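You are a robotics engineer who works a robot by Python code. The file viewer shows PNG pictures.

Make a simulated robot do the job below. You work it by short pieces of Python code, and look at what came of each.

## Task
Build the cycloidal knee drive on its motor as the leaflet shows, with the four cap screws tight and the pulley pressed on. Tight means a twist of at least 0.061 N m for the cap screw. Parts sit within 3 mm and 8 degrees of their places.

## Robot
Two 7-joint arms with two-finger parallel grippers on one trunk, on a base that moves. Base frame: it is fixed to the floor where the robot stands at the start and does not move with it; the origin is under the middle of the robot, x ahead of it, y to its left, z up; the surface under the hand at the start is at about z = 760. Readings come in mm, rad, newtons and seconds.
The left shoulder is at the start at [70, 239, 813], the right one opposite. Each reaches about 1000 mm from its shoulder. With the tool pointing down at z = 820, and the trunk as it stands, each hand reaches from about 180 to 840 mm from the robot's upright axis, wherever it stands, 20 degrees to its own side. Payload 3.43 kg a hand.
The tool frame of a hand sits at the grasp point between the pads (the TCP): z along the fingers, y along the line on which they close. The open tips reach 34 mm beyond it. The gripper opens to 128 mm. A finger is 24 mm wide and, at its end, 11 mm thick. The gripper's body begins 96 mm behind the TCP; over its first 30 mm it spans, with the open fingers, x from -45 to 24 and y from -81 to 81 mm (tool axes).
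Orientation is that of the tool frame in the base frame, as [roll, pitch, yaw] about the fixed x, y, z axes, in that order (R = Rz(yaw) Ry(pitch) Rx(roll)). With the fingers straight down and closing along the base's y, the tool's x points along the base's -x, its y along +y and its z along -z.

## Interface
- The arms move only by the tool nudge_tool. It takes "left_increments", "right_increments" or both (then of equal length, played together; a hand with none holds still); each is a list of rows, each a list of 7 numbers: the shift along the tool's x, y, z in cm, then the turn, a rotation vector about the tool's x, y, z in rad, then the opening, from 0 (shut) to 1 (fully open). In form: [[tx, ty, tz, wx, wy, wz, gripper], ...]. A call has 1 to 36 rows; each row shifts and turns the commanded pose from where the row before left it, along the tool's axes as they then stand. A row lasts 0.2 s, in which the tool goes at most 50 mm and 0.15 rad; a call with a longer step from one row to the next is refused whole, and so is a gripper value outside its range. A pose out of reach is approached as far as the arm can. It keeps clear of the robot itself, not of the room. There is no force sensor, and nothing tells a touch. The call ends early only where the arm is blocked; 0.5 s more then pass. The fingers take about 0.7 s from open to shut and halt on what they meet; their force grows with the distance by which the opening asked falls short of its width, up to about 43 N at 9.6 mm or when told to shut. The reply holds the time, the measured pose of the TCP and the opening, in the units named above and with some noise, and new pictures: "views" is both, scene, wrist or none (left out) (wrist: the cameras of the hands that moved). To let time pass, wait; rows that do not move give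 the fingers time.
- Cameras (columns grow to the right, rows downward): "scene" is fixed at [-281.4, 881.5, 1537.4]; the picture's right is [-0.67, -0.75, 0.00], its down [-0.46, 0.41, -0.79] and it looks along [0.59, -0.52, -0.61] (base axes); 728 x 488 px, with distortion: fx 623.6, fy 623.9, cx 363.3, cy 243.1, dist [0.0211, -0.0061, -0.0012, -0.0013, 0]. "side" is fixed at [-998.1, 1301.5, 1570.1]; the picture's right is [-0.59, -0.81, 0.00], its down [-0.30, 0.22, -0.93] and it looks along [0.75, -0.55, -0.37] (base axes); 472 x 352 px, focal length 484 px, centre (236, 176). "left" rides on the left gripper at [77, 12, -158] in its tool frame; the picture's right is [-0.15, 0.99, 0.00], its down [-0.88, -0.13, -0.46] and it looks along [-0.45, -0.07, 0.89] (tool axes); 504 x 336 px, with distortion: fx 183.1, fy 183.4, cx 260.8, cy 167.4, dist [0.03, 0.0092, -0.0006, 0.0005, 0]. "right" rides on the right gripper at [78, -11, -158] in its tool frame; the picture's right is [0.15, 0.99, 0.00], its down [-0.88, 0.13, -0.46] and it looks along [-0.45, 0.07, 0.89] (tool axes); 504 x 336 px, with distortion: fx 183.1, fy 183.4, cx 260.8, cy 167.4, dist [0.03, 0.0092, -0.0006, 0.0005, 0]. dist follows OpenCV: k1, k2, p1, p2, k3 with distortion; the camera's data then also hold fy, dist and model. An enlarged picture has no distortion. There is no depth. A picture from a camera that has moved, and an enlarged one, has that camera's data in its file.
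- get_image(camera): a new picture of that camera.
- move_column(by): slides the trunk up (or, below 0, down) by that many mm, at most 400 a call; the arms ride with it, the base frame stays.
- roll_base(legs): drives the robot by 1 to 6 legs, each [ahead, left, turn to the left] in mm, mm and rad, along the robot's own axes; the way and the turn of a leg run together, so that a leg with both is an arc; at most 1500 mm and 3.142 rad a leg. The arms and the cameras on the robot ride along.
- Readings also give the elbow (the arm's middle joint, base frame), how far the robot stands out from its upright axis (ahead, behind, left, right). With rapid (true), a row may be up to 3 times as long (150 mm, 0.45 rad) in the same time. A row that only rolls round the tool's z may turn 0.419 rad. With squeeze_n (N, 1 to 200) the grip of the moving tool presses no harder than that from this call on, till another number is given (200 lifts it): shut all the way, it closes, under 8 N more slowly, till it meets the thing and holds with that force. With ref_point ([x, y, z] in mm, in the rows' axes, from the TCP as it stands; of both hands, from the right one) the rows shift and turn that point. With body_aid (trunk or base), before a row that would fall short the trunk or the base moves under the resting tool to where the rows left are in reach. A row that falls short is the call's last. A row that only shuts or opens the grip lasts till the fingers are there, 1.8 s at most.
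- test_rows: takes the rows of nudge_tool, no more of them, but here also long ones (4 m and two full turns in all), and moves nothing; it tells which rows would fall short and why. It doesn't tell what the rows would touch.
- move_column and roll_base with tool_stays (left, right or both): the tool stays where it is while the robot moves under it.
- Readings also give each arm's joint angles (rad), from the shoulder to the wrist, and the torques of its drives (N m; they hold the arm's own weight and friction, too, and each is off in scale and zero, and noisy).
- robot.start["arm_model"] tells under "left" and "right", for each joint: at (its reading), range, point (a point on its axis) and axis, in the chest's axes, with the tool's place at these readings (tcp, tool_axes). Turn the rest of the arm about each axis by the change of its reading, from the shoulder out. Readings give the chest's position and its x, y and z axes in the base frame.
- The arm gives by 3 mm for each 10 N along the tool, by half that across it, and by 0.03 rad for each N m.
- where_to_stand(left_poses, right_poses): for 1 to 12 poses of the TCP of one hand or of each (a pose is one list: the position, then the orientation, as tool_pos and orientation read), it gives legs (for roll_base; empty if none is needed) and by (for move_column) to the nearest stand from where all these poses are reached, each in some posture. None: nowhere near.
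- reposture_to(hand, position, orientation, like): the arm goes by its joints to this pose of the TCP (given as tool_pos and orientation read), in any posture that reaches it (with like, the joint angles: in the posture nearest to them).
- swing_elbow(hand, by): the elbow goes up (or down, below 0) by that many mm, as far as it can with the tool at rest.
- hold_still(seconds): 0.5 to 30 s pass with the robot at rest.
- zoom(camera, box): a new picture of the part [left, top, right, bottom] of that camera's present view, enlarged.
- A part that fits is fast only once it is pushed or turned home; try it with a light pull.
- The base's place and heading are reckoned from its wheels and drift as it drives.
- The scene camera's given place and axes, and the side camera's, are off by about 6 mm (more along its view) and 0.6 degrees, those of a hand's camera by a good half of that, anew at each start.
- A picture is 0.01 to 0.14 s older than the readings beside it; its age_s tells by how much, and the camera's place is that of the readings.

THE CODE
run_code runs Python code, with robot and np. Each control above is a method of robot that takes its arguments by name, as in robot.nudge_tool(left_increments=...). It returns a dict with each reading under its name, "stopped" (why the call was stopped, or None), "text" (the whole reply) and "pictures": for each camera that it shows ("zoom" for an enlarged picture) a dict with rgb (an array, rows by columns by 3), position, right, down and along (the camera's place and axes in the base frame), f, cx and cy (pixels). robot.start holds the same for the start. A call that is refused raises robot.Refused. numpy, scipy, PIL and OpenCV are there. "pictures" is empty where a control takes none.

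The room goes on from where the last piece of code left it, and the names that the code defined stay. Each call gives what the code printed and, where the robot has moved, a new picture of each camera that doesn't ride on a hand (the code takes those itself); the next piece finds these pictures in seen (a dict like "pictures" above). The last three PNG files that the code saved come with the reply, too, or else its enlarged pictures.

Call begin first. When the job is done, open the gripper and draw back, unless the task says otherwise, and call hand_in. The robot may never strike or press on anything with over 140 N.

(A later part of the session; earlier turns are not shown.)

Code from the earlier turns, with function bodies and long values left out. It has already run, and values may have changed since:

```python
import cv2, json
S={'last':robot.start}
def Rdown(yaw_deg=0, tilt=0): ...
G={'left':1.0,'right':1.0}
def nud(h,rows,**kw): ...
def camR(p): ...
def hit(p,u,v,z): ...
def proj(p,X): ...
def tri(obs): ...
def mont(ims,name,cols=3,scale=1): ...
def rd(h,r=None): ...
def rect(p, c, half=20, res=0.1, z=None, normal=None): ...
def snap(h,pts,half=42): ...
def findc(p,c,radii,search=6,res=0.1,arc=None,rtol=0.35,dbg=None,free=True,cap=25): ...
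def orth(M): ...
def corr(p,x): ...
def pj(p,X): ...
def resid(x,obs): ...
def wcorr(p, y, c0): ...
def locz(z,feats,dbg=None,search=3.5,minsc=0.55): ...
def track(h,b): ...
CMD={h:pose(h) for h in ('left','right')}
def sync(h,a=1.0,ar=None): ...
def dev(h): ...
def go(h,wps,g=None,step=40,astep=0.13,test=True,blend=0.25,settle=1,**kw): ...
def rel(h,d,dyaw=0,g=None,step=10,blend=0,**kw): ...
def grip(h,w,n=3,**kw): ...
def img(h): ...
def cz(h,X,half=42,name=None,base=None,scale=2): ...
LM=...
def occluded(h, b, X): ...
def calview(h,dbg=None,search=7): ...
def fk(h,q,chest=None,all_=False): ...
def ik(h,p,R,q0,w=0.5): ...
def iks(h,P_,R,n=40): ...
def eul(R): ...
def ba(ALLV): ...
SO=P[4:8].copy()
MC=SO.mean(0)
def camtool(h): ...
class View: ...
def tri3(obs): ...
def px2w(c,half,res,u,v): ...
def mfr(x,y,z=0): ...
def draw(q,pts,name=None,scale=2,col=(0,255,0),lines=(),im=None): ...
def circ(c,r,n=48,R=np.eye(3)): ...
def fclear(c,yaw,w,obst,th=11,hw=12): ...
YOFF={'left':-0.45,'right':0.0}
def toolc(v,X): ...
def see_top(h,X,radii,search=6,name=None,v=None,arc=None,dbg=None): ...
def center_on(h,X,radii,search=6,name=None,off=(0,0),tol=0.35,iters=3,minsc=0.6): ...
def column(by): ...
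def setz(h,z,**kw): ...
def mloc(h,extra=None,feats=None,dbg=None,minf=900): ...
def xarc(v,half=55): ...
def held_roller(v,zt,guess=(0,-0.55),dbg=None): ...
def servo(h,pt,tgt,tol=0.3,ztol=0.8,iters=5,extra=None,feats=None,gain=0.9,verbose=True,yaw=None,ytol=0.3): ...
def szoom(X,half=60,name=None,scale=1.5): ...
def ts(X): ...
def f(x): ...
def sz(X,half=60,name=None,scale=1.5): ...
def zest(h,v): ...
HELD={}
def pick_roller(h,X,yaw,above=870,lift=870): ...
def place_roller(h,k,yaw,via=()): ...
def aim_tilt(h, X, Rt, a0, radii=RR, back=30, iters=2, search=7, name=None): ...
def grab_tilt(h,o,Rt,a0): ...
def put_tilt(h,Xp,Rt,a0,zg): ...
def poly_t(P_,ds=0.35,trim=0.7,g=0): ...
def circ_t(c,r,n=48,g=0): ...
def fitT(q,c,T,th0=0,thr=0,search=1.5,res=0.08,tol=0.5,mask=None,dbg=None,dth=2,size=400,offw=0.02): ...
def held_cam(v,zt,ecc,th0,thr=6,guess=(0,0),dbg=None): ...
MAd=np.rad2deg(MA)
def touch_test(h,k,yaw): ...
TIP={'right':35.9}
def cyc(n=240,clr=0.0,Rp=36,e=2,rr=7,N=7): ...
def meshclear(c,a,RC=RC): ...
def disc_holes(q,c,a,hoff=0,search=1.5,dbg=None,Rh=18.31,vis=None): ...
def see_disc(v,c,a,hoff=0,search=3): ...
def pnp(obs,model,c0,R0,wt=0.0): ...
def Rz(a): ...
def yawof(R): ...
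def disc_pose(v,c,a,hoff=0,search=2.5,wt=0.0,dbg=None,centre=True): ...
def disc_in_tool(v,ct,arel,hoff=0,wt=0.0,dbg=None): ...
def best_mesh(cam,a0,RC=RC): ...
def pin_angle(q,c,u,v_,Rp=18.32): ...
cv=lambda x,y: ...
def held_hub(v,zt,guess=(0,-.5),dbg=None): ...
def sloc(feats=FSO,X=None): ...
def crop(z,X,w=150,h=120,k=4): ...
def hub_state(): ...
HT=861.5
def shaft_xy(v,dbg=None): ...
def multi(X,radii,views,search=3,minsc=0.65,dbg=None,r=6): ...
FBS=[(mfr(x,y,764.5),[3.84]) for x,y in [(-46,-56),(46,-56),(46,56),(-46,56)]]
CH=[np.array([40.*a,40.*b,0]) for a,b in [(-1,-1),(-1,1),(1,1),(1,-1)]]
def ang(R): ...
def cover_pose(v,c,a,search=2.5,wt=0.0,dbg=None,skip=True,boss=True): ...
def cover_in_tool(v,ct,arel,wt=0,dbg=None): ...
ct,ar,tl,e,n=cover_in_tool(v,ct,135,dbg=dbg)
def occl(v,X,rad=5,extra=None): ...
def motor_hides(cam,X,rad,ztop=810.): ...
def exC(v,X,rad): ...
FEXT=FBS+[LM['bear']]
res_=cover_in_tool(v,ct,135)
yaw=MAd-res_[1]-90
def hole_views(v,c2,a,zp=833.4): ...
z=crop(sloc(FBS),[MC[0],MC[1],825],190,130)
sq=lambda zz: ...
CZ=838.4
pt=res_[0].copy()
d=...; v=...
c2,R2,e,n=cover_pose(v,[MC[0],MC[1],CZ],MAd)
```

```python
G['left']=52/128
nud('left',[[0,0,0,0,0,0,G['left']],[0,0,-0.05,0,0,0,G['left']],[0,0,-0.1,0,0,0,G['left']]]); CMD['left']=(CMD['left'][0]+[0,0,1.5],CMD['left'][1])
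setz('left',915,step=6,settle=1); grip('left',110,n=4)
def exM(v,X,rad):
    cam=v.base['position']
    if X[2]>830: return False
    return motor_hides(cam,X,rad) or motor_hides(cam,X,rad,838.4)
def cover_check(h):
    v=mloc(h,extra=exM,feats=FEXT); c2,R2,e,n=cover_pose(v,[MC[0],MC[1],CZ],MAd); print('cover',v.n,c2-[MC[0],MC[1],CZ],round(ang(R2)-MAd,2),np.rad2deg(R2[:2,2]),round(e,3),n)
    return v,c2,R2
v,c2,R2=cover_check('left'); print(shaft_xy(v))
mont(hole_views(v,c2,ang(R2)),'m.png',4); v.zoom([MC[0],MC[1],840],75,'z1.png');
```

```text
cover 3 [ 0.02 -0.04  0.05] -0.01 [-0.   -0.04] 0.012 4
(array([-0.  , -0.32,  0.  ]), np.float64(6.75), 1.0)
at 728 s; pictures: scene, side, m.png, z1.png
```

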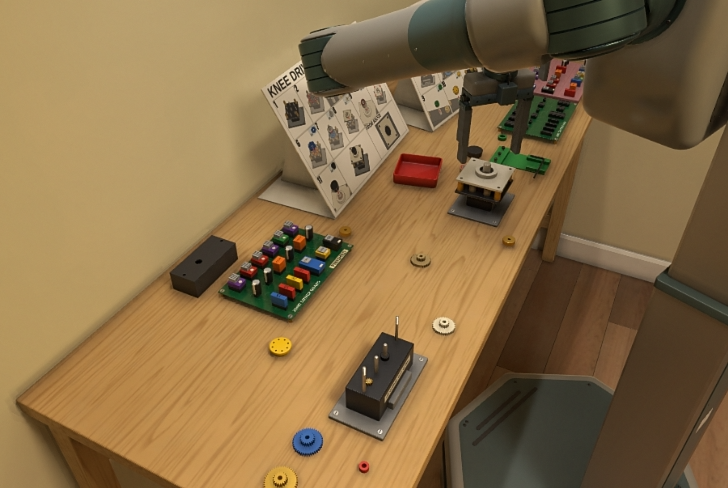

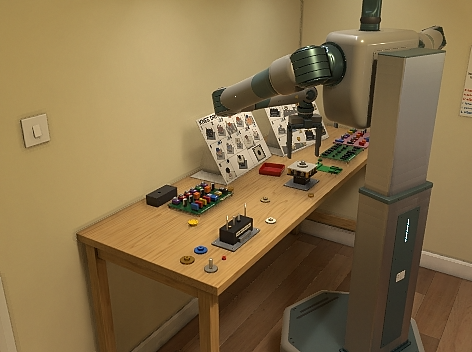

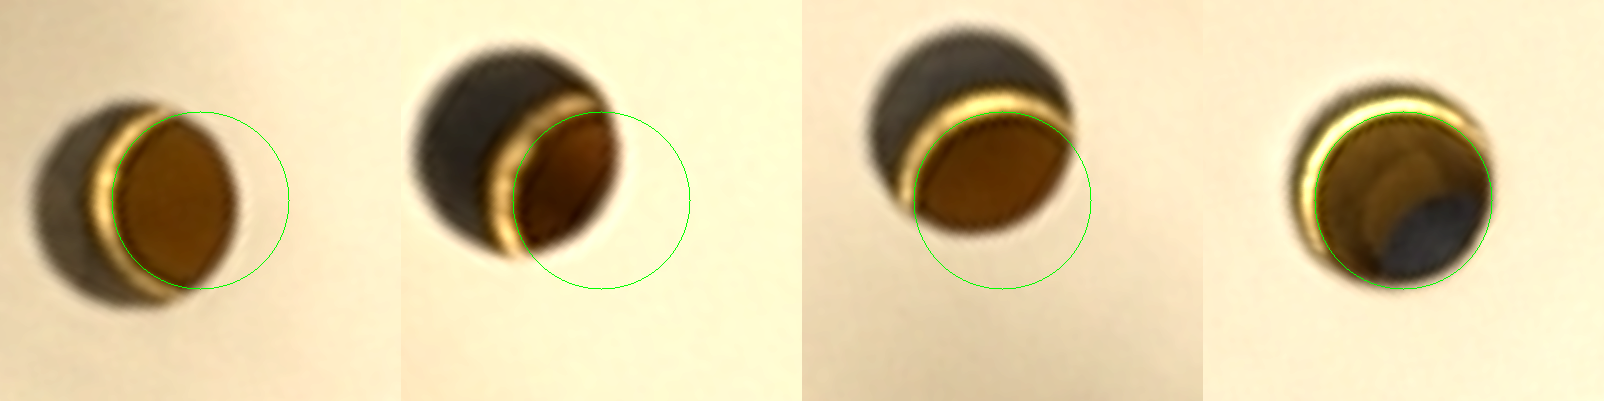

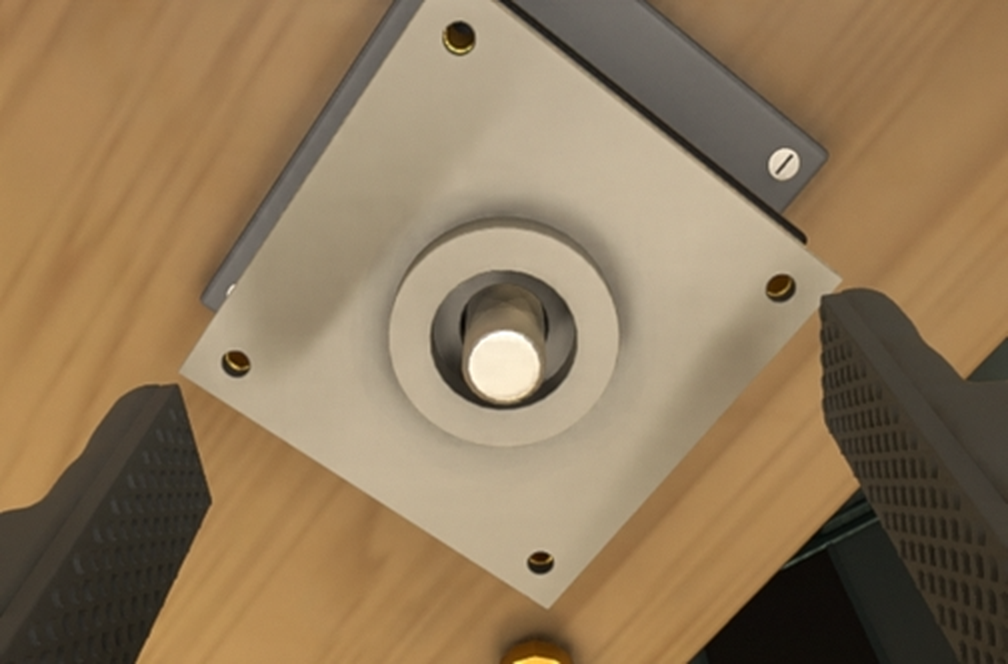

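```python
def cover_feats(c2,R2): return [(np.array([c2[0],c2[1],CZ])+Rz(ang(R2))@m,[2.97]) for m in CH]
FCV=cover_feats(c2,R2); CC=c2.copy()
go('left',[([390,50,950],Rdown(-204)),([380,330,970],Rdown(-204))])
sync('right',0.5); X=LM['bear'][0]; RB=[8.7,10.0,12.4]
go('right',[([480,-200,940],Rdown(20)),([X[0],X[1],890],Rdown(30)),([X[0],X[1],830],Rdown(30))],g=40/128,step=25,settle=2)
v,o=center_on('right',X,RB,search=4,iters=2)
sync('right',0.3,0.2); setz('right',802,step=8,settle=2)
v,o,rr,s=see_top('right',o,RB,3); t=toolc(v,o); print(t,s,rr); zs_=[zest('right',v)]
if abs(t[1])>0.6: rel('right',v.tcp()[1]@[0,t[1],0],settle=2)
gw=grip('right',0,n=6,squeeze_n=15)
v=View('right'); zs_.append(zest('right',v)); zt=np.mean(zs_)-769.95; print(gw,zs_,zt)
setz('right',830,step=8,settle=2)
def held_ring(v,zt,radii,guess=(0,0),dbg=None):
    p,R=v.tcp(); X=p+R@[guess[0],guess[1],zt]; q=v.get(X,max(radii)+2)
    o,rr,s=findc(q,X,radii,search=2.5,dbg=dbg); return toolc(v,o),rr,round(s,2)
v=View('right'); res_=held_ring(v,zt,RB); print(res_); draw(v.c(v.zs[-1]),[],'z1.png');
```

```text
centre [ 489.41 -131.44  769.99] [ 8.48  9.96 12.44] 0.97 tcp [ 489.99 -129.74  827.95] d [-0.58 -1.7   0.  ]
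 centre [ 490.02 -132.13  769.99] [ 8.43  9.92 12.38] 0.92 tcp [ 490.88 -132.16  827.55] d [-0.86  0.03  0.  ]
[ 0.44  0.17 32.52] 0.9543247818946838 [ 8.45  9.96 12.43]
27.0 [np.float64(802.2431679861002), np.float64(802.0139222291083)] 32.17854510760412
(array([ 0.4 ,  0.34, 32.18]), array([ 8.57,  9.97, 12.46]), 0.86)
at 742 s; pictures: scene, side, z1.png
```

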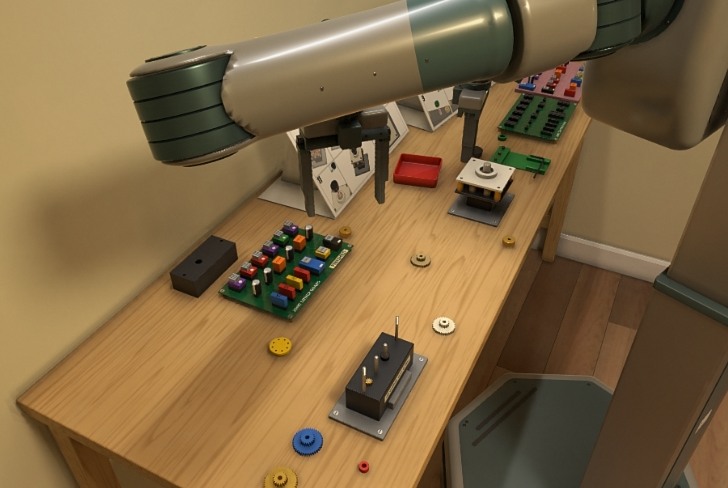

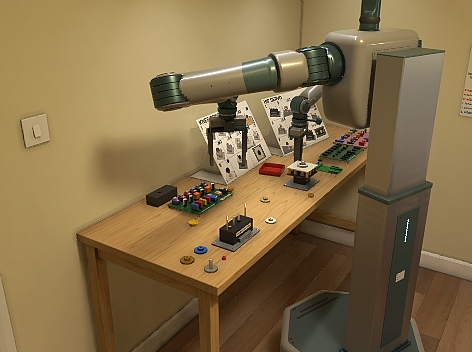

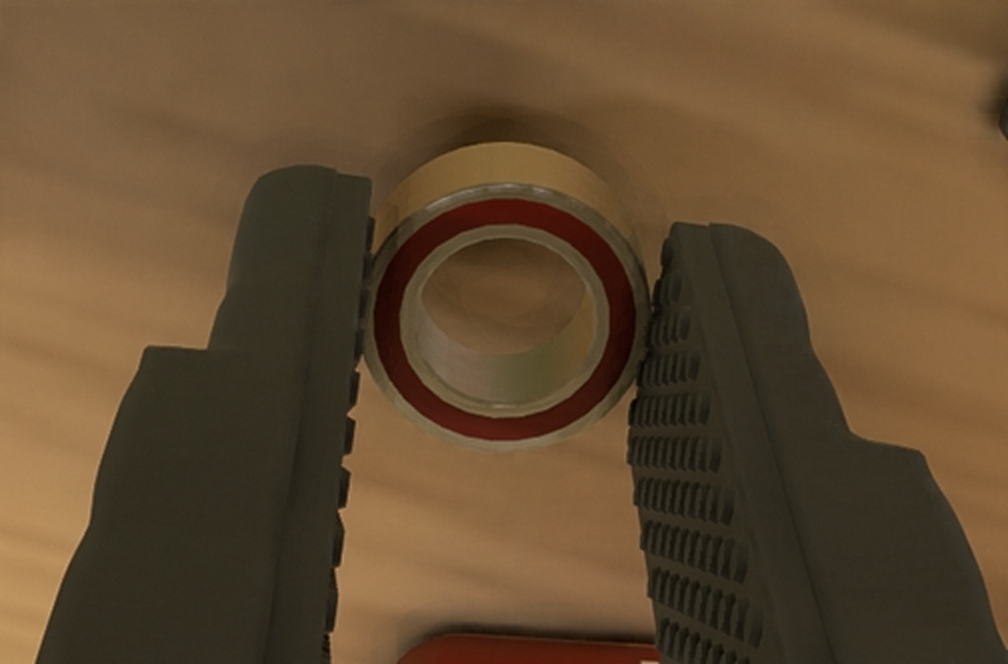

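```python
YOFF['right']=0.25
FEXT=list(FBS)
a=res_[0]; pt=np.array([a[0],a[1],zt+12]); yaw=MAd-45; RB=[10.0,12.42]
go('right',[([X[0],X[1],925],None),([MC[0],MC[1],925],Rdown(yaw)),([MC[0],MC[1],HT+pt[2]+7],Rdown(yaw))],step=20,settle=2)
v=mloc('right',feats=FCV); print(v.n,v.e,held_ring(v,zt,RB))
SX=np.array([MC[0],MC[1]-0.2])
v,d=servo('right',pt,[*SX,HT+1.5],tol=0.25,iters=8,gain=0.6,feats=FCV)
rel('right',[d[0]*.5,d[1]*.5,-5.5+d[2]],step=1.2,settle=2)
v=mloc('right',feats=FCV); p,R=v.tcp(); r1=held_ring(v,zt,RB); print(p+R@pt-[MC[0],MC[1],HT],r1)
if np.linalg.norm(r1[0]-a)<0.5:
    v,d=servo('right',pt,[MC[0],MC[1],848.8],tol=0.25,ztol=0.6,iters=8,gain=0.55,feats=FCV); print(held_ring(v,zt,RB))
draw(v.get(v.tcp()[0]+v.tcp()[1]@a,15),[],'z1.png');
```

```text
4 0.01425656520641698 (array([ 0.4 ,  0.33, 32.18]), array([ 9.96, 12.45]), 1.0)
  servo n 4 0.013 d [ 1.1  -1.05 -6.26] 0
  servo n 4 0.018 d [-0.17 -0.85  0.11] 0
  servo n 4 0.017 d [ 0.2  -0.79  0.44] 0
  servo n 4 0.011 d [ 0.23 -0.45  0.29] 0
  servo n 4 0.019 d [0.53 0.06 0.11] 0
  servo n 4 0.021 d [0.53 0.17 0.04] 0
  servo n 4 0.017 d [-0.33  0.71 -0.1 ] 0
  servo n 4 0.013 d [-0.14 -0.06 -0.47] 0
[-0.14  0.15 -4.23] (array([ 0.4 ,  0.33, 32.18]), array([ 9.96, 12.45]), 0.99)
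  servo n 4 0.017 d [ 0.14 -0.15 -8.47] 0
  servo n 4 0.017 d [ 1.06 -0.02  0.33] 0
  servo n 4 0.018 d [ 0.75 -0.09  0.67] 0
  servo n 4 0.012 d [-0.22  0.45 -0.56] 0
  servo n 4 0.018 d [-0.   -0.38  0.12] 0
  servo n 4 0.017 d [ 0.13 -0.4   0.28] 0
  servo n 4 0.02 d [ 0.13 -0.39  0.27] 0
  servo n 4 0.015 d [-0.83  0.17  1.05] 0
(array([ 0.4 ,  0.33, 32.18]), array([ 9.97, 12.45]), 1.0)
at 757 s; pictures: scene, side, z1.png
```

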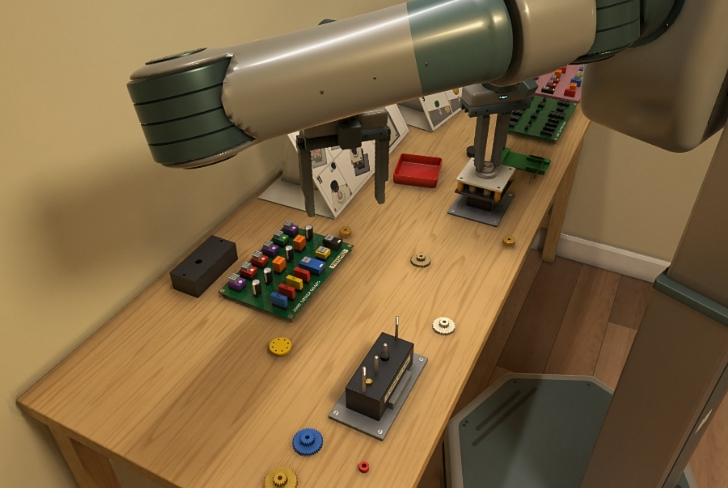

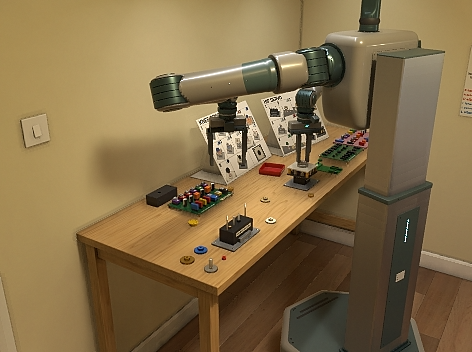

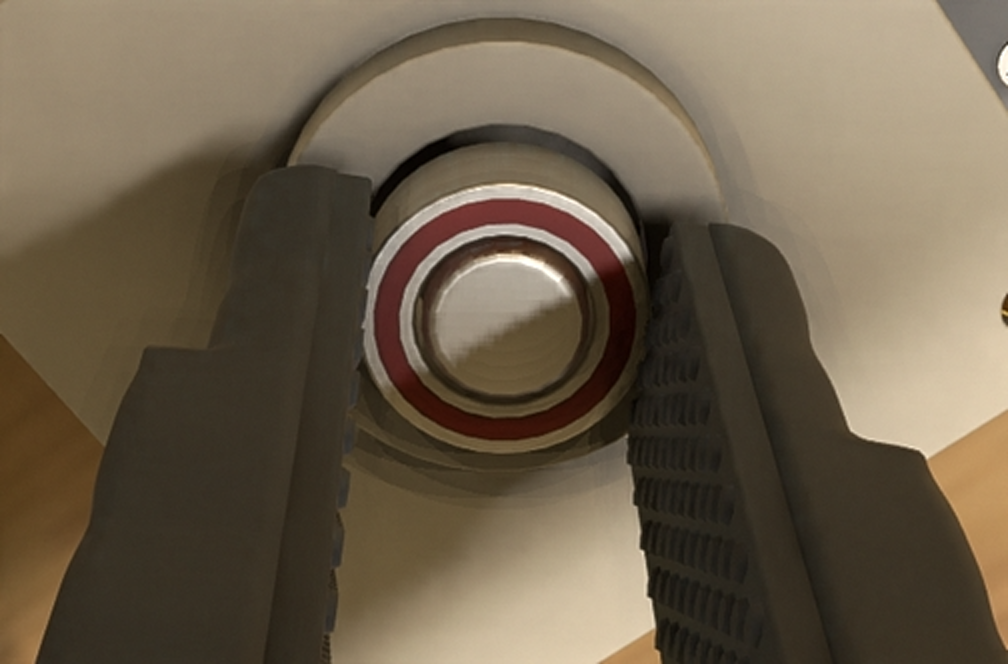

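```python
v,d=servo('right',pt,[MC[0],MC[1],848.8],tol=0.3,ztol=1.0,iters=10,gain=0.45,feats=FCV)
rel('right',[0,0,-5+d[2]],step=2.5,settle=1)
v=mloc('right',feats=FCV); p,R=v.tcp(); r1=held_ring(v,zt,RB); e=p+R@pt-[MC[0],MC[1],847.4]; print(e,r1,dev('right'))
if e[2]<-1.5 and np.linalg.norm(r1[0]-a)<0.5:
    rel('right',[-e[0]*.3,-e[1]*.3,-(e[2]+7.3)],step=2.5,settle=0)
    grip('right',34,n=3); setz('right',915,step=8); grip('right',110,n=4)
    v,c2,R2=cover_check('right'); X=np.array([MC[0],MC[1],850.4]); o,rr,s=findc(v.get(X,15),X,RB,search=3); print(o-X,rr,s,shaft_xy(v))
    z=crop(sloc(FBS),[MC[0],MC[1],840],150,100); draw(z,[],'z1.png',scale=4,lines=[circ(X,14)])
```

```text
servo n 4 0.015 d [-0.83  0.17  1.05] 0
  servo n 4 0.028 d [-0.4  -0.56 -0.15] 0
  servo n 4 0.018 d [-0.06  0.1  -0.32] 0
[ 0.23 -0.59 -2.88] (array([ 0.4 ,  0.34, 32.18]), array([ 9.97, 12.45]), 0.98) (array([0.21, 0.25, 1.22]), array([-0.06,  0.01, -0.01]))
cover 2 [-0.07 -0.04 -0.24] -0.06 [-0.09  0.08] 0.085 4
[ 0.32 -0.35  0.  ] [ 9.97 12.43] 0.94429612159729 (array([ 0.02, -0.11,  0.  ]), np.float64(6.65), 1.0)
 scene 2 [ 0.23 -0.73] [0.32 0.08]
at 764 s; pictures: scene, side, z1.png
```

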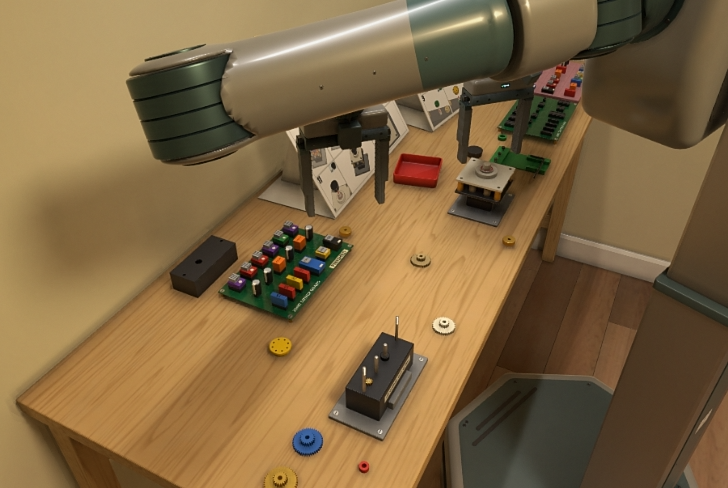

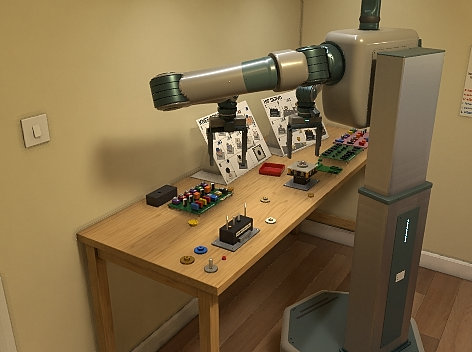

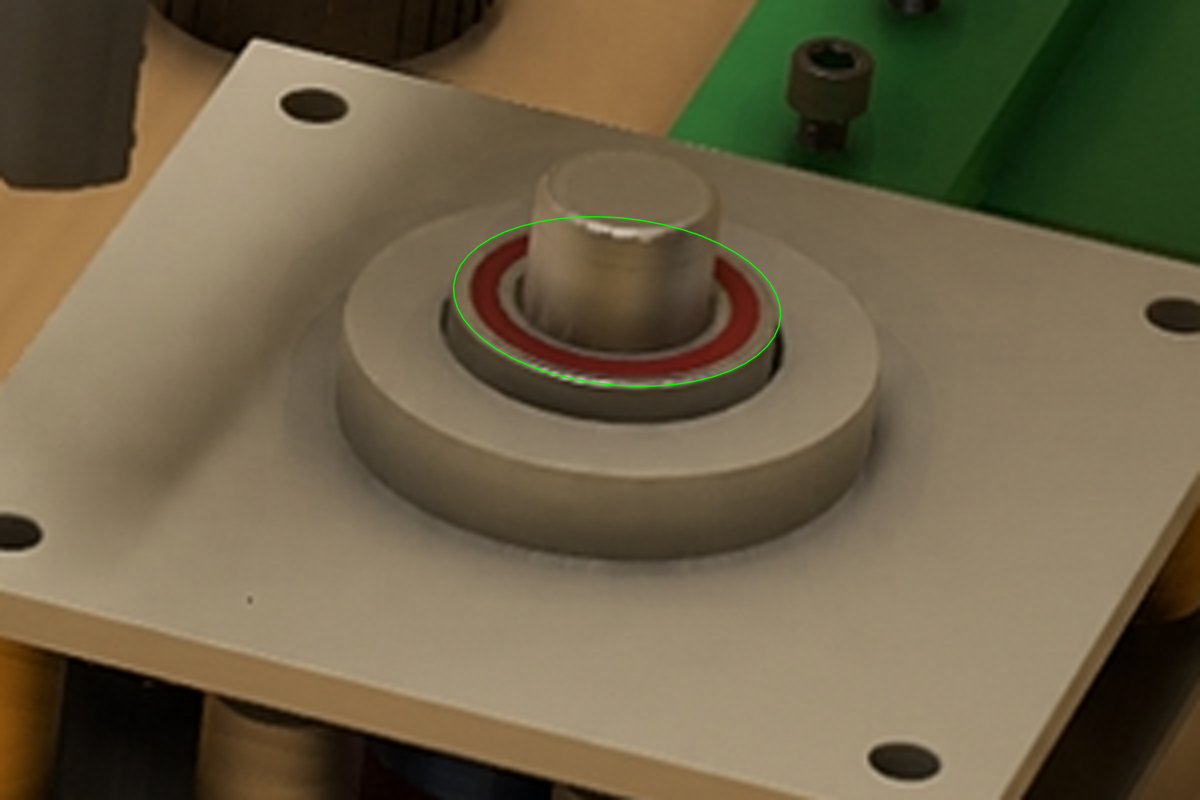

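```python
obs=[(v.get(X,15),o)]
go('right',[([MC[0],MC[1],920],Rdown(-130))],settle=2); v,c2,R2=cover_check('right'); q=v.get(X,15); o,rr,s=findc(q,X,RB,search=3); obs.append((q,o)); print(tri3(obs),X)
FCV=cover_feats(c2,R2)
SV=[]; XS=np.array([456,-195,785.]); XK=np.array([370,-215,775.])
for (P_,yaw_,tilt) in [([440,-130,930],-69,0),([470,-190,900],21,0),([400,-215,880],21,0),([380,-240,900],-160,0)]:
    go('right',[(P_,Rdown(yaw_,tilt))] if yaw_>-100 else [(P_,Rdown(-70)),(P_,Rdown(yaw_))],settle=2)
    v=View('right'); v.loc(FBS+[LM['gring']]+FCV,skip=lambda s,c:occl(s,c,4,exM) or occluded('right',s.raw,c)); print(v.n,v.e,v.shift)
    v.zoom(XS,42); v.zoom(XK,50); SV.append(v)
mont([v.zs[-2]['rgb'] for v in SV],'m.png',2,1.6); mont([v.zs[-1]['rgb'] for v in SV],'m2.png',2,1.6)
```

```text
cover 2 [-0.   -0.05  0.08] 0.02 [-0.09 -0.2 ] 0.028 4
(array([376.78, -53.3 , 850.43]), array([0.04, 0.04])) [376.44 -52.92 850.4 ]
3 0.009876881519177722 [0.37 0.75 0.06]
5 0.009897699870020713 [-1.58 -0.05  0.38]
4 0.012953013678834094 [-1.05 -0.67 -0.35]
6 0.02607613820451817 [ 0.06 -0.08  0.27]
at 780 s; pictures: scene, side, m.png, m2.png
```

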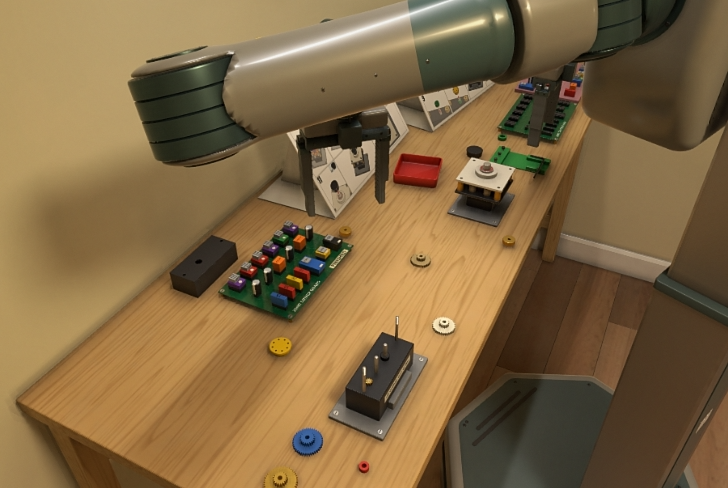

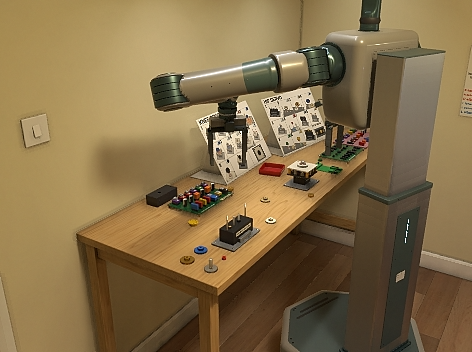

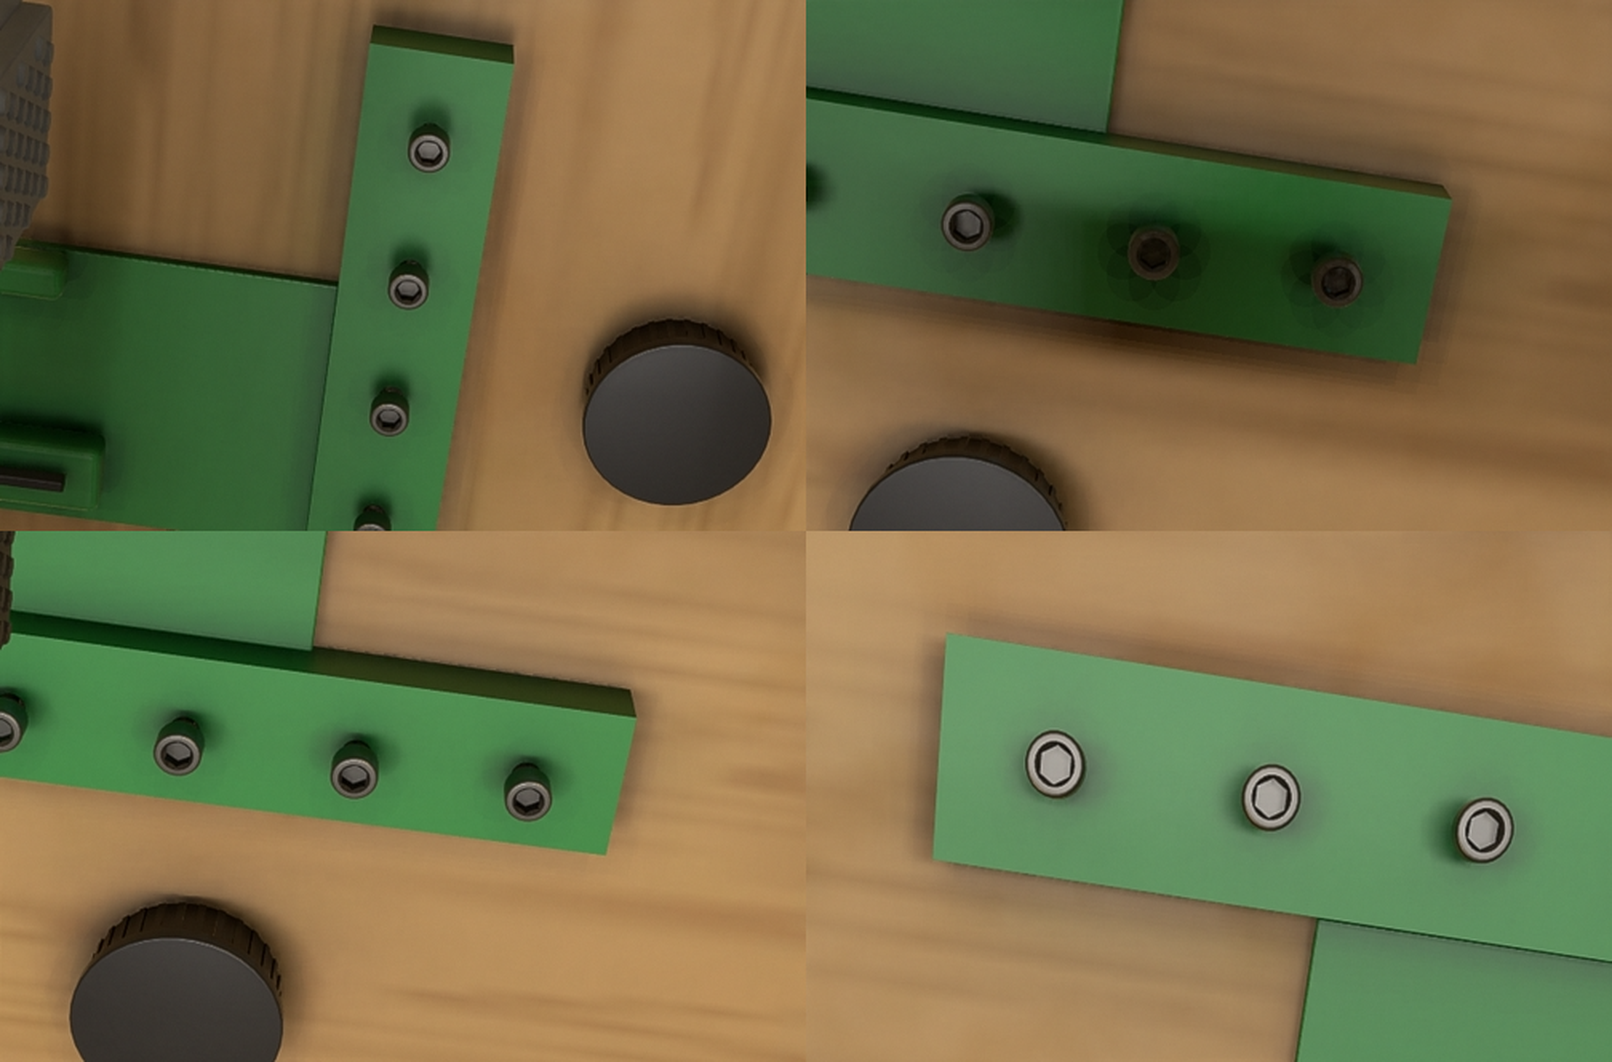

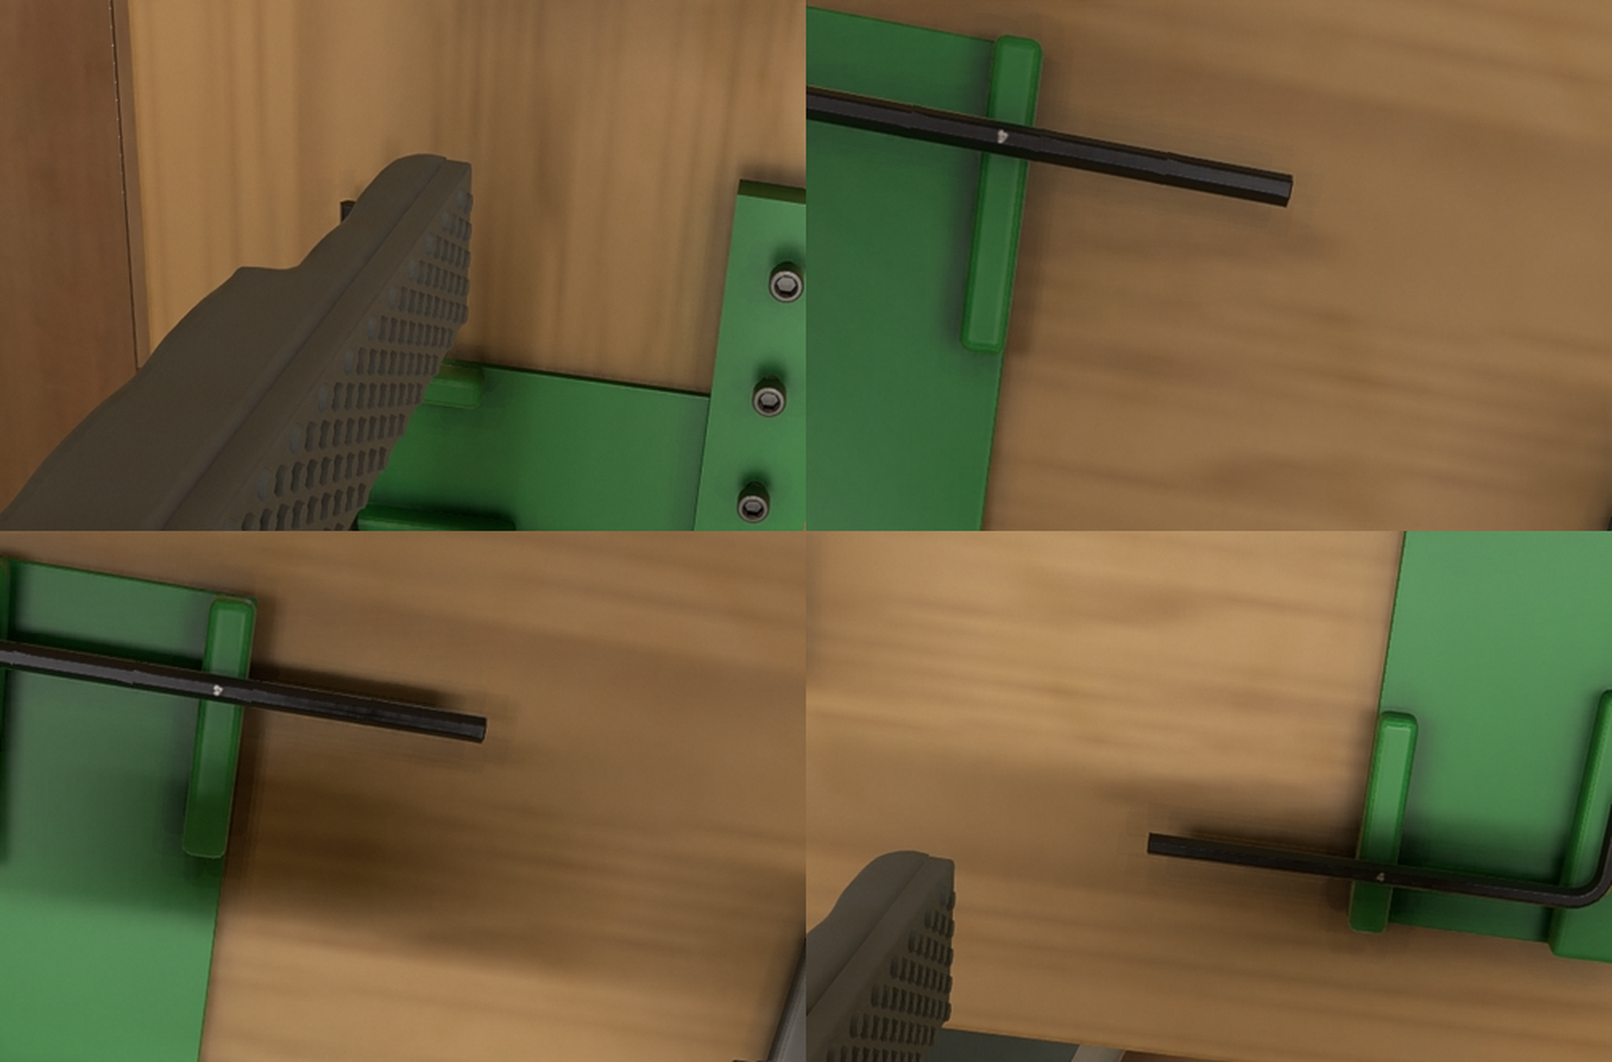

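```python
Q=[v.c(v.zs[-2]) for v in SV]
pts=[[(429,152),(1336-806,281),(528,799-531),(1055-806,763-531)],[(408,289),(1153-806,254),(354,775-531),(1271-806,797-531)],[(389,416),(966-806,225),(177,752-531),(1485-806,830-531)]]
SCR=[]; RS=[2.75,4.15]
for P_ in pts:
    X,e=tri([(q,(u+.5)/1.6-.5,(v_+.5)/1.6-.5) for q,(u,v_) in zip(Q,P_)]); print(X,e)
    SCR.append(multi(X,RS,SV,search=1.5,minsc=0.5))
SCR.append(2*SCR[2]-SCR[1]); print(SCR[3],np.linalg.norm(SCR[0]-SCR[1]))
print('rack corner',tri([(q,(u+.5)/1.6-.5,(v_+.5)/1.6-.5) for q,(u,v_) in zip(Q,[(371,43),(1450-806,199),(636,717-531),(934-806,859-531)])]))
X,e=tri([(Q[0],677/1.6,424/1.6),(Q[2],176/1.6,(1021-531)/1.6)]); print('pulley',X,e)
dbg=[]; o,rr,s=findc(Q[0],X,[19.5],search=3,rtol=0.8,dbg=dbg); print(o,rr,s); PUL=o
z=crop(sz(SCR[1]),SCR[1],130,100); z['rgb']=np.clip(z['rgb']*1.5,0,255).astype(np.uint8)
draw(z,[],'z1.png',scale=5,lines=[circ(SCR[1],4.25),circ(SCR[1]-[0,0,5],4.25),circ(SCR[1]-[0,0,10],2.5)]);
```

```text
[ 449.77 -174.95  777.6 ] [np.float64(0.1), np.float64(0.68), np.float64(0.34), np.float64(0.38)]
[ 449.67 -174.88  778.66] [  25.09 -140.03  -54.73] [0.08 0.03 0.08 0.06] [2.76 3.85]
[ 460.42 -202.96  777.32] [np.float64(0.41), np.float64(0.54), np.float64(0.17), np.float64(0.26)]
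[ 460.34 -202.96  778.7 ] [  25.09 -170.07  -54.7 ] [0.06 0.   0.07 0.06] [2.76 3.92]
[ 471.17 -231.11  777.03] [np.float64(0.81), np.float64(0.3), np.float64(0.7), np.float64(0.73)]
[ 471.02 -231.02  778.65] [  25.1  -200.1   -54.74] [0.06 0.   0.09 0.07] [2.75 3.78]
[ 481.71 -259.08  778.61] 30.042108480152475
rack corner (array([ 430.72, -164.09,  768.69]), [np.float64(0.47), np.float64(0.39), np.float64(0.42), np.float64(0.82)])
pulley [ 526.54 -205.97  771.02] [np.float64(0.07), np.float64(0.08)]
[ 526.85 -206.57  771.02] [19.87] 0.898789644241333
at 780 s; pictures: z1.png
```

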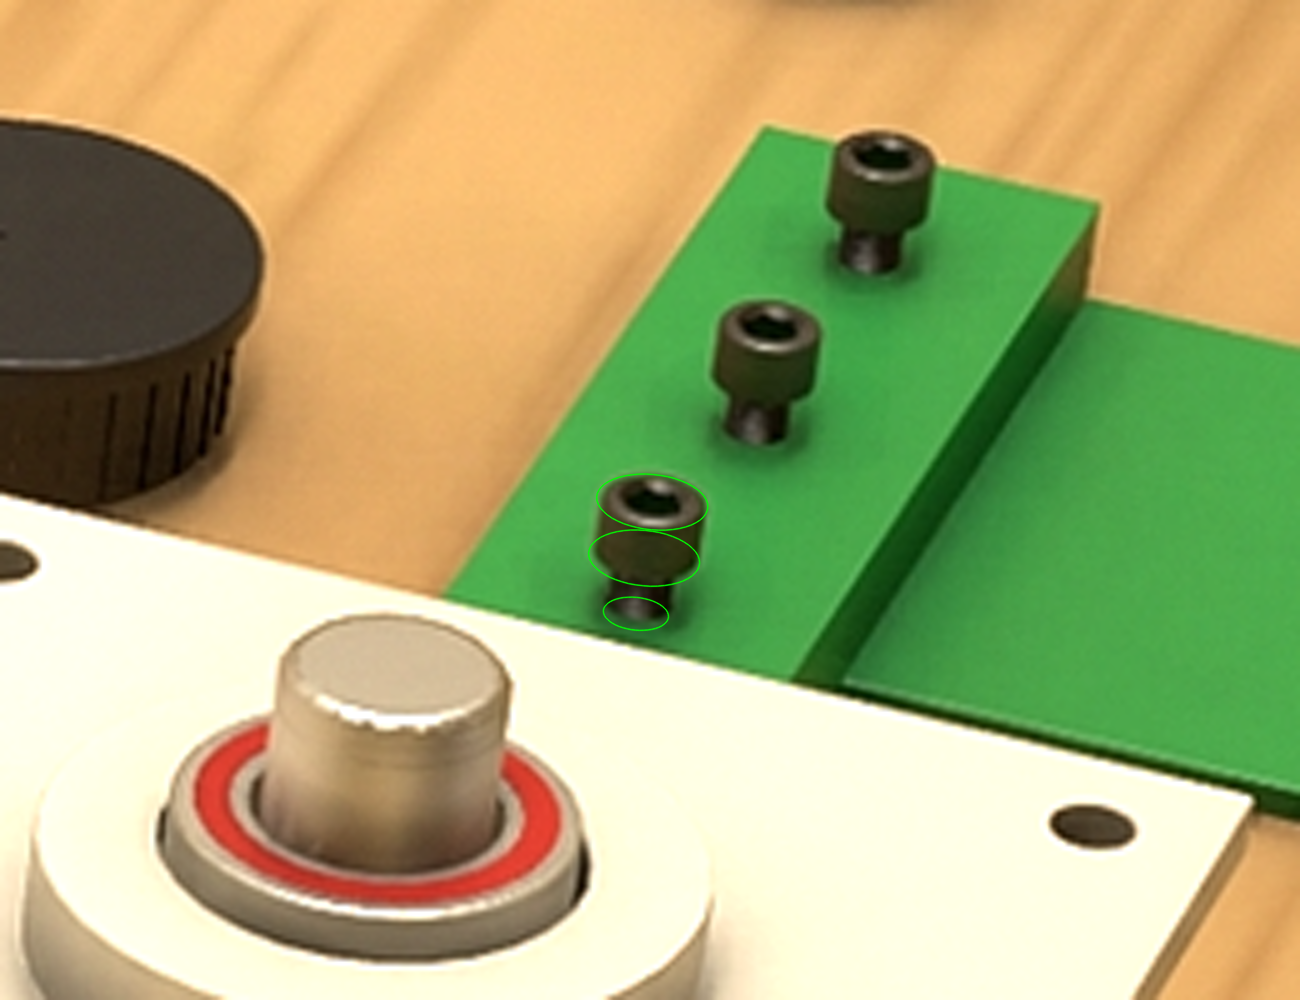

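```python
RS=[2.75,3.9]
FRK=[(X,RS) for X in SCR[:3]]
def rloc(h,used=()):
    v=View(h); v.loc(FBS+[LM['gring']]+FCV+[f for i,f in enumerate(FRK) if i not in used],skip=lambda s,c:occl(s,c,4,exM) or occluded(h,s.raw,c),minsc=0.7); return v
def pick_screw(i,h='right',yaw=-69.2,gd=4.2):
    X=SCR[i]; used=range(i+1); zt=TIP[h]-gd
    go(h,[([X[0],X[1],870],Rdown(yaw)),([X[0],X[1],825],Rdown(yaw))],g=20/128,step=25,settle=2)
    for it in range(7):
        v=rloc(h,used); p,R=v.tcp(); o,rr,s=findc(v.get(X,6),X,RS,search=2.5)
        if s<0.5: o=X
        d=o-(p+R@[0,YOFF[h],zt]); dt=R.T@d; print(' aim',v.n,round(s,2),o-X,dt)
        if it and abs(dt[0])<0.5 and abs(dt[1])<0.35 and abs(dt[2])<0.35: break
        rel(h,d*(1 if it==0 else 0.6),step=5,settle=2)
    gw=grip(h,0,n=6,squeeze_n=20)
    v=rloc(h,used); zt=v.tcp()[0][2]-X[2]; print(' w',gw,'zt',zt)
    rel(h,[0,0,16],step=2.5,settle=0); rel(h,[0,0,25],step=8,settle=2)
    v=View(h); a,rr,s=held_ring(v,zt,RS,guess=(0,YOFF[h])); print(' held',a,rr,s,S['last'][h+'_grip_width'])
    HELD[h]=dict(zt=zt,a=a); return v
go('right',[([400,-220,900],Rdown(-100))])
v=pick_screw(0); p,R=v.tcp(); a=HELD['right']['a']
q=crop(v.get(p+R@a,8),p+R@(a+[0,0,6]),70,60); q['rgb']=np.clip(q['rgb']*1.8,0,255).astype(np.uint8)
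draw(q,[],'z1.png',scale=6,lines=[circ(p+R@a,4.25),circ(p+R@(a+[0,0,5]),4.25),circ(p+R@(a+[0,0,19]),2.5)])
z=crop(sz(p+R@a),p+R@a,100,80); z['rgb']=np.clip(z['rgb']*1.5,0,255).astype(np.uint8)
draw(z,[],'z2.png',scale=5,lines=[circ(p+R@a,4.25),circ(p+R@(a+[0,0,19]),2.5)]);
```

```text
aim 6 0.98 [ 0.06 -0.13  0.  ] [-0.13 -1.21 13.49]
 aim 6 0.96 [-0.03 -0.02  0.  ] [-1.36  0.83  0.32]
 aim 5 0.95 [-0.03 -0.03  0.  ] [-0.82  0.54 -0.08]
 aim 5 0.96 [-0.04 -0.03  0.  ] [-0.92  0.61 -0.12]
 aim 4 0.96 [-0.06 -0.12  0.  ] [0.08 0.15 0.16]
 w 7.0 zt 32.140334551212504
 held [-0.19  0.38 32.14] [2.77 3.66] 0.68 7.0
at 796 s; pictures: scene, side, z1.png, z2.png
```

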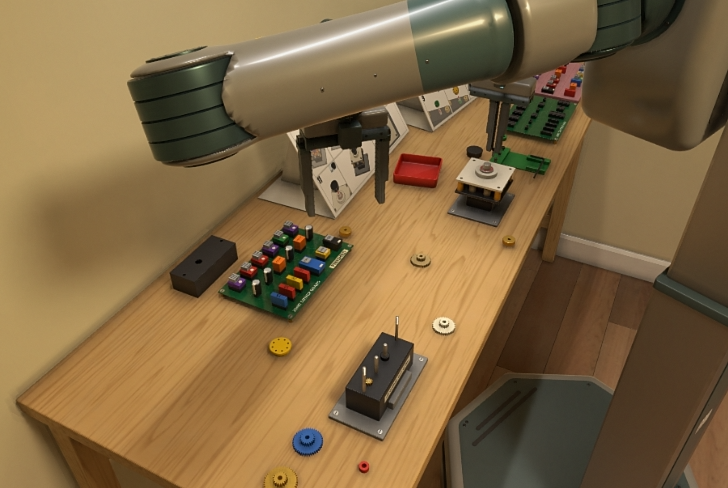

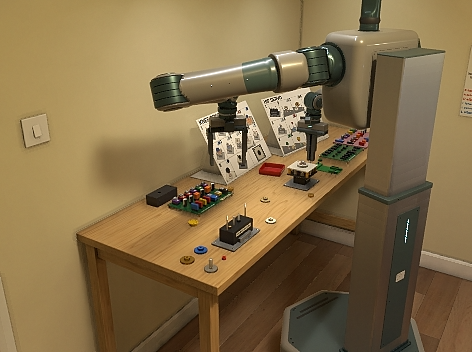

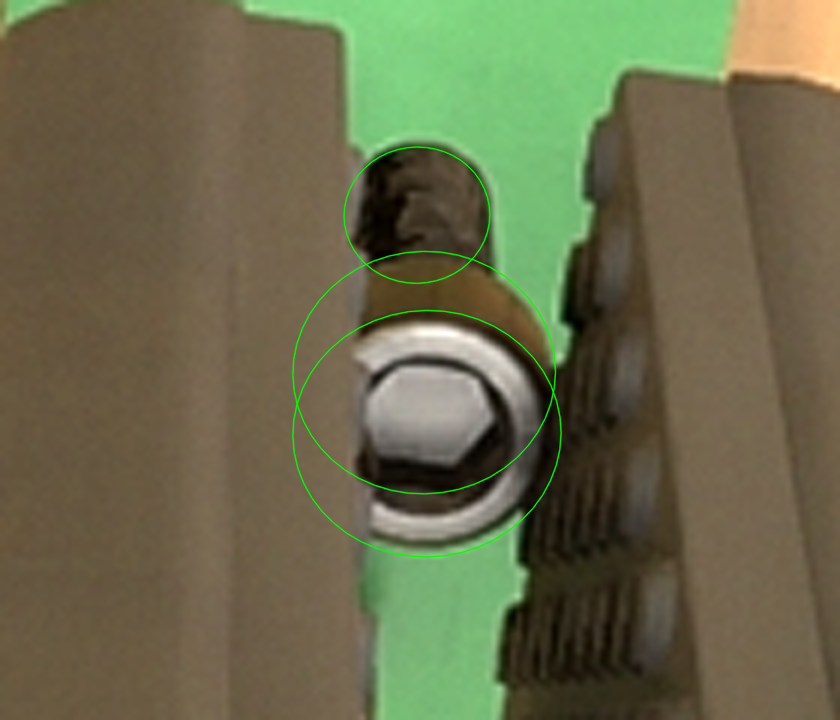

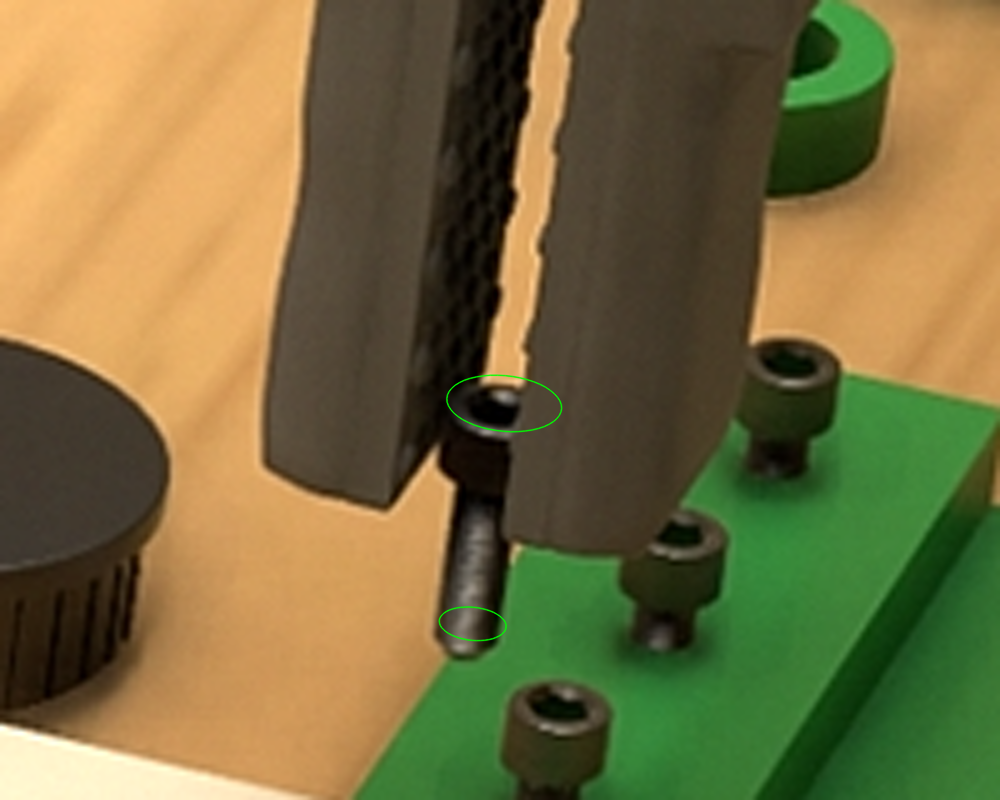

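```python
SL=20.0; FILLED=set()
FBE=[(np.array([376.78,-53.3,850.43]),RB)]
def cloc(h,k=None,dbg=None):
    fe=[f for i,f in enumerate(FCV) if i not in FILLED and i!=k]+FBS+[LM['gring']]+FX
    v=View(h); v.loc(fe,skip=lambda s,c:occl(s,c,4,exM) or occluded2(h,s,c),minsc=0.7,dbg=dbg); return v
def occluded2(h,v,X):
    u,v_=proj(v.base,X)[0]; return not(12<u<492 and 10<v_<326)
FX=[]
def sservo(h,pt,tgt,k,tol=0.25,ztol=0.7,iters=10,gain=0.5):
    for i in range(iters):
        v=cloc(h,k); p,R=v.tcp(); d=np.array(tgt)-(p+R@pt); print('  servo n',v.n,round(v.e,3),d)
        if v.n<2: raise RuntimeError('few')
        if (np.linalg.norm(d[:2])<tol and abs(d[2])<ztol) or i==iters-1: break
        g=0.85 if np.linalg.norm(d[:2])>1.2 else gain
        rel(h,d*[g,g,0.8 if abs(d[2])>ztol*0.7 else 0],settle=2)
    return v,d
def sview(X,lines=(),name='z2.png',w=100,h=80,gain=1.4,scale=5):
    z=crop(sloc(FBS+[f for i,f in enumerate(FCV) if i not in FILLED]),X,w,h); z['rgb']=np.clip(z['rgb']*gain,0,255).astype(np.uint8); return draw(z,[],name,scale=scale,lines=lines)
k=3; H=np.array([SO[k][0],SO[k][1],CZ]); zt=HELD['right']['zt']; pt=np.array([a[0],a[1]+0.1,zt+SL]); yaw=60
go('right',[([450,-170,915],Rdown(-20)),([H[0],H[1],915],Rdown(yaw)),([H[0],H[1],CZ+pt[2]+7],Rdown(yaw))],step=20,settle=2)
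print(S['last']['right_joint angles'])
v,d=sservo('right',pt,H+[0,0,1.5],k); print(held_ring(v,zt,RS,a[:2]))
p,R=v.tcp(); q=crop(v.get(p+R@a,8),p+R@(a+[0,0,10]),70,60); q['rgb']=np.clip(q['rgb']*1.3,0,255).astype(np.uint8)
draw(q,[],'z1.png',scale=6,lines=[circ(H,2.97),circ(p+R@(pt-[0,0,1]),2.5)])
sview(H,[circ(H,2.97),circ(p+R@pt,1.6)]);
```

```text
[1.47, 0.403, -2.053, 2.135, -1.957, 1.194, -2.358]
  servo n 4 0.014 [ 0.65 -2.41 -4.44]
  servo n 4 0.016 [ 0.15  0.2  -1.46]
  servo n 4 0.021 [-0.35 -0.06 -0.06]
  servo n 4 0.019 [-0.38 -0.15  0.03]
  servo n 4 0.018 [-0.41 -0.15  0.02]
  servo n 4 0.019 [-0.43 -0.12  0.01]
  servo n 4 0.021 [0.72 0.11 0.54]
  servo n 4 0.019 [0.28 0.09 0.05]
  servo n 4 0.019 [ 0.15  0.1  -0.06]
(array([-0.1 ,  0.49, 32.14]), array([2.65, 4.  ]), 0.38)
 scene 5 [-0.04 -0.08] [0.27 0.54]
at 807 s; pictures: scene, side, z1.png, z2.png
```

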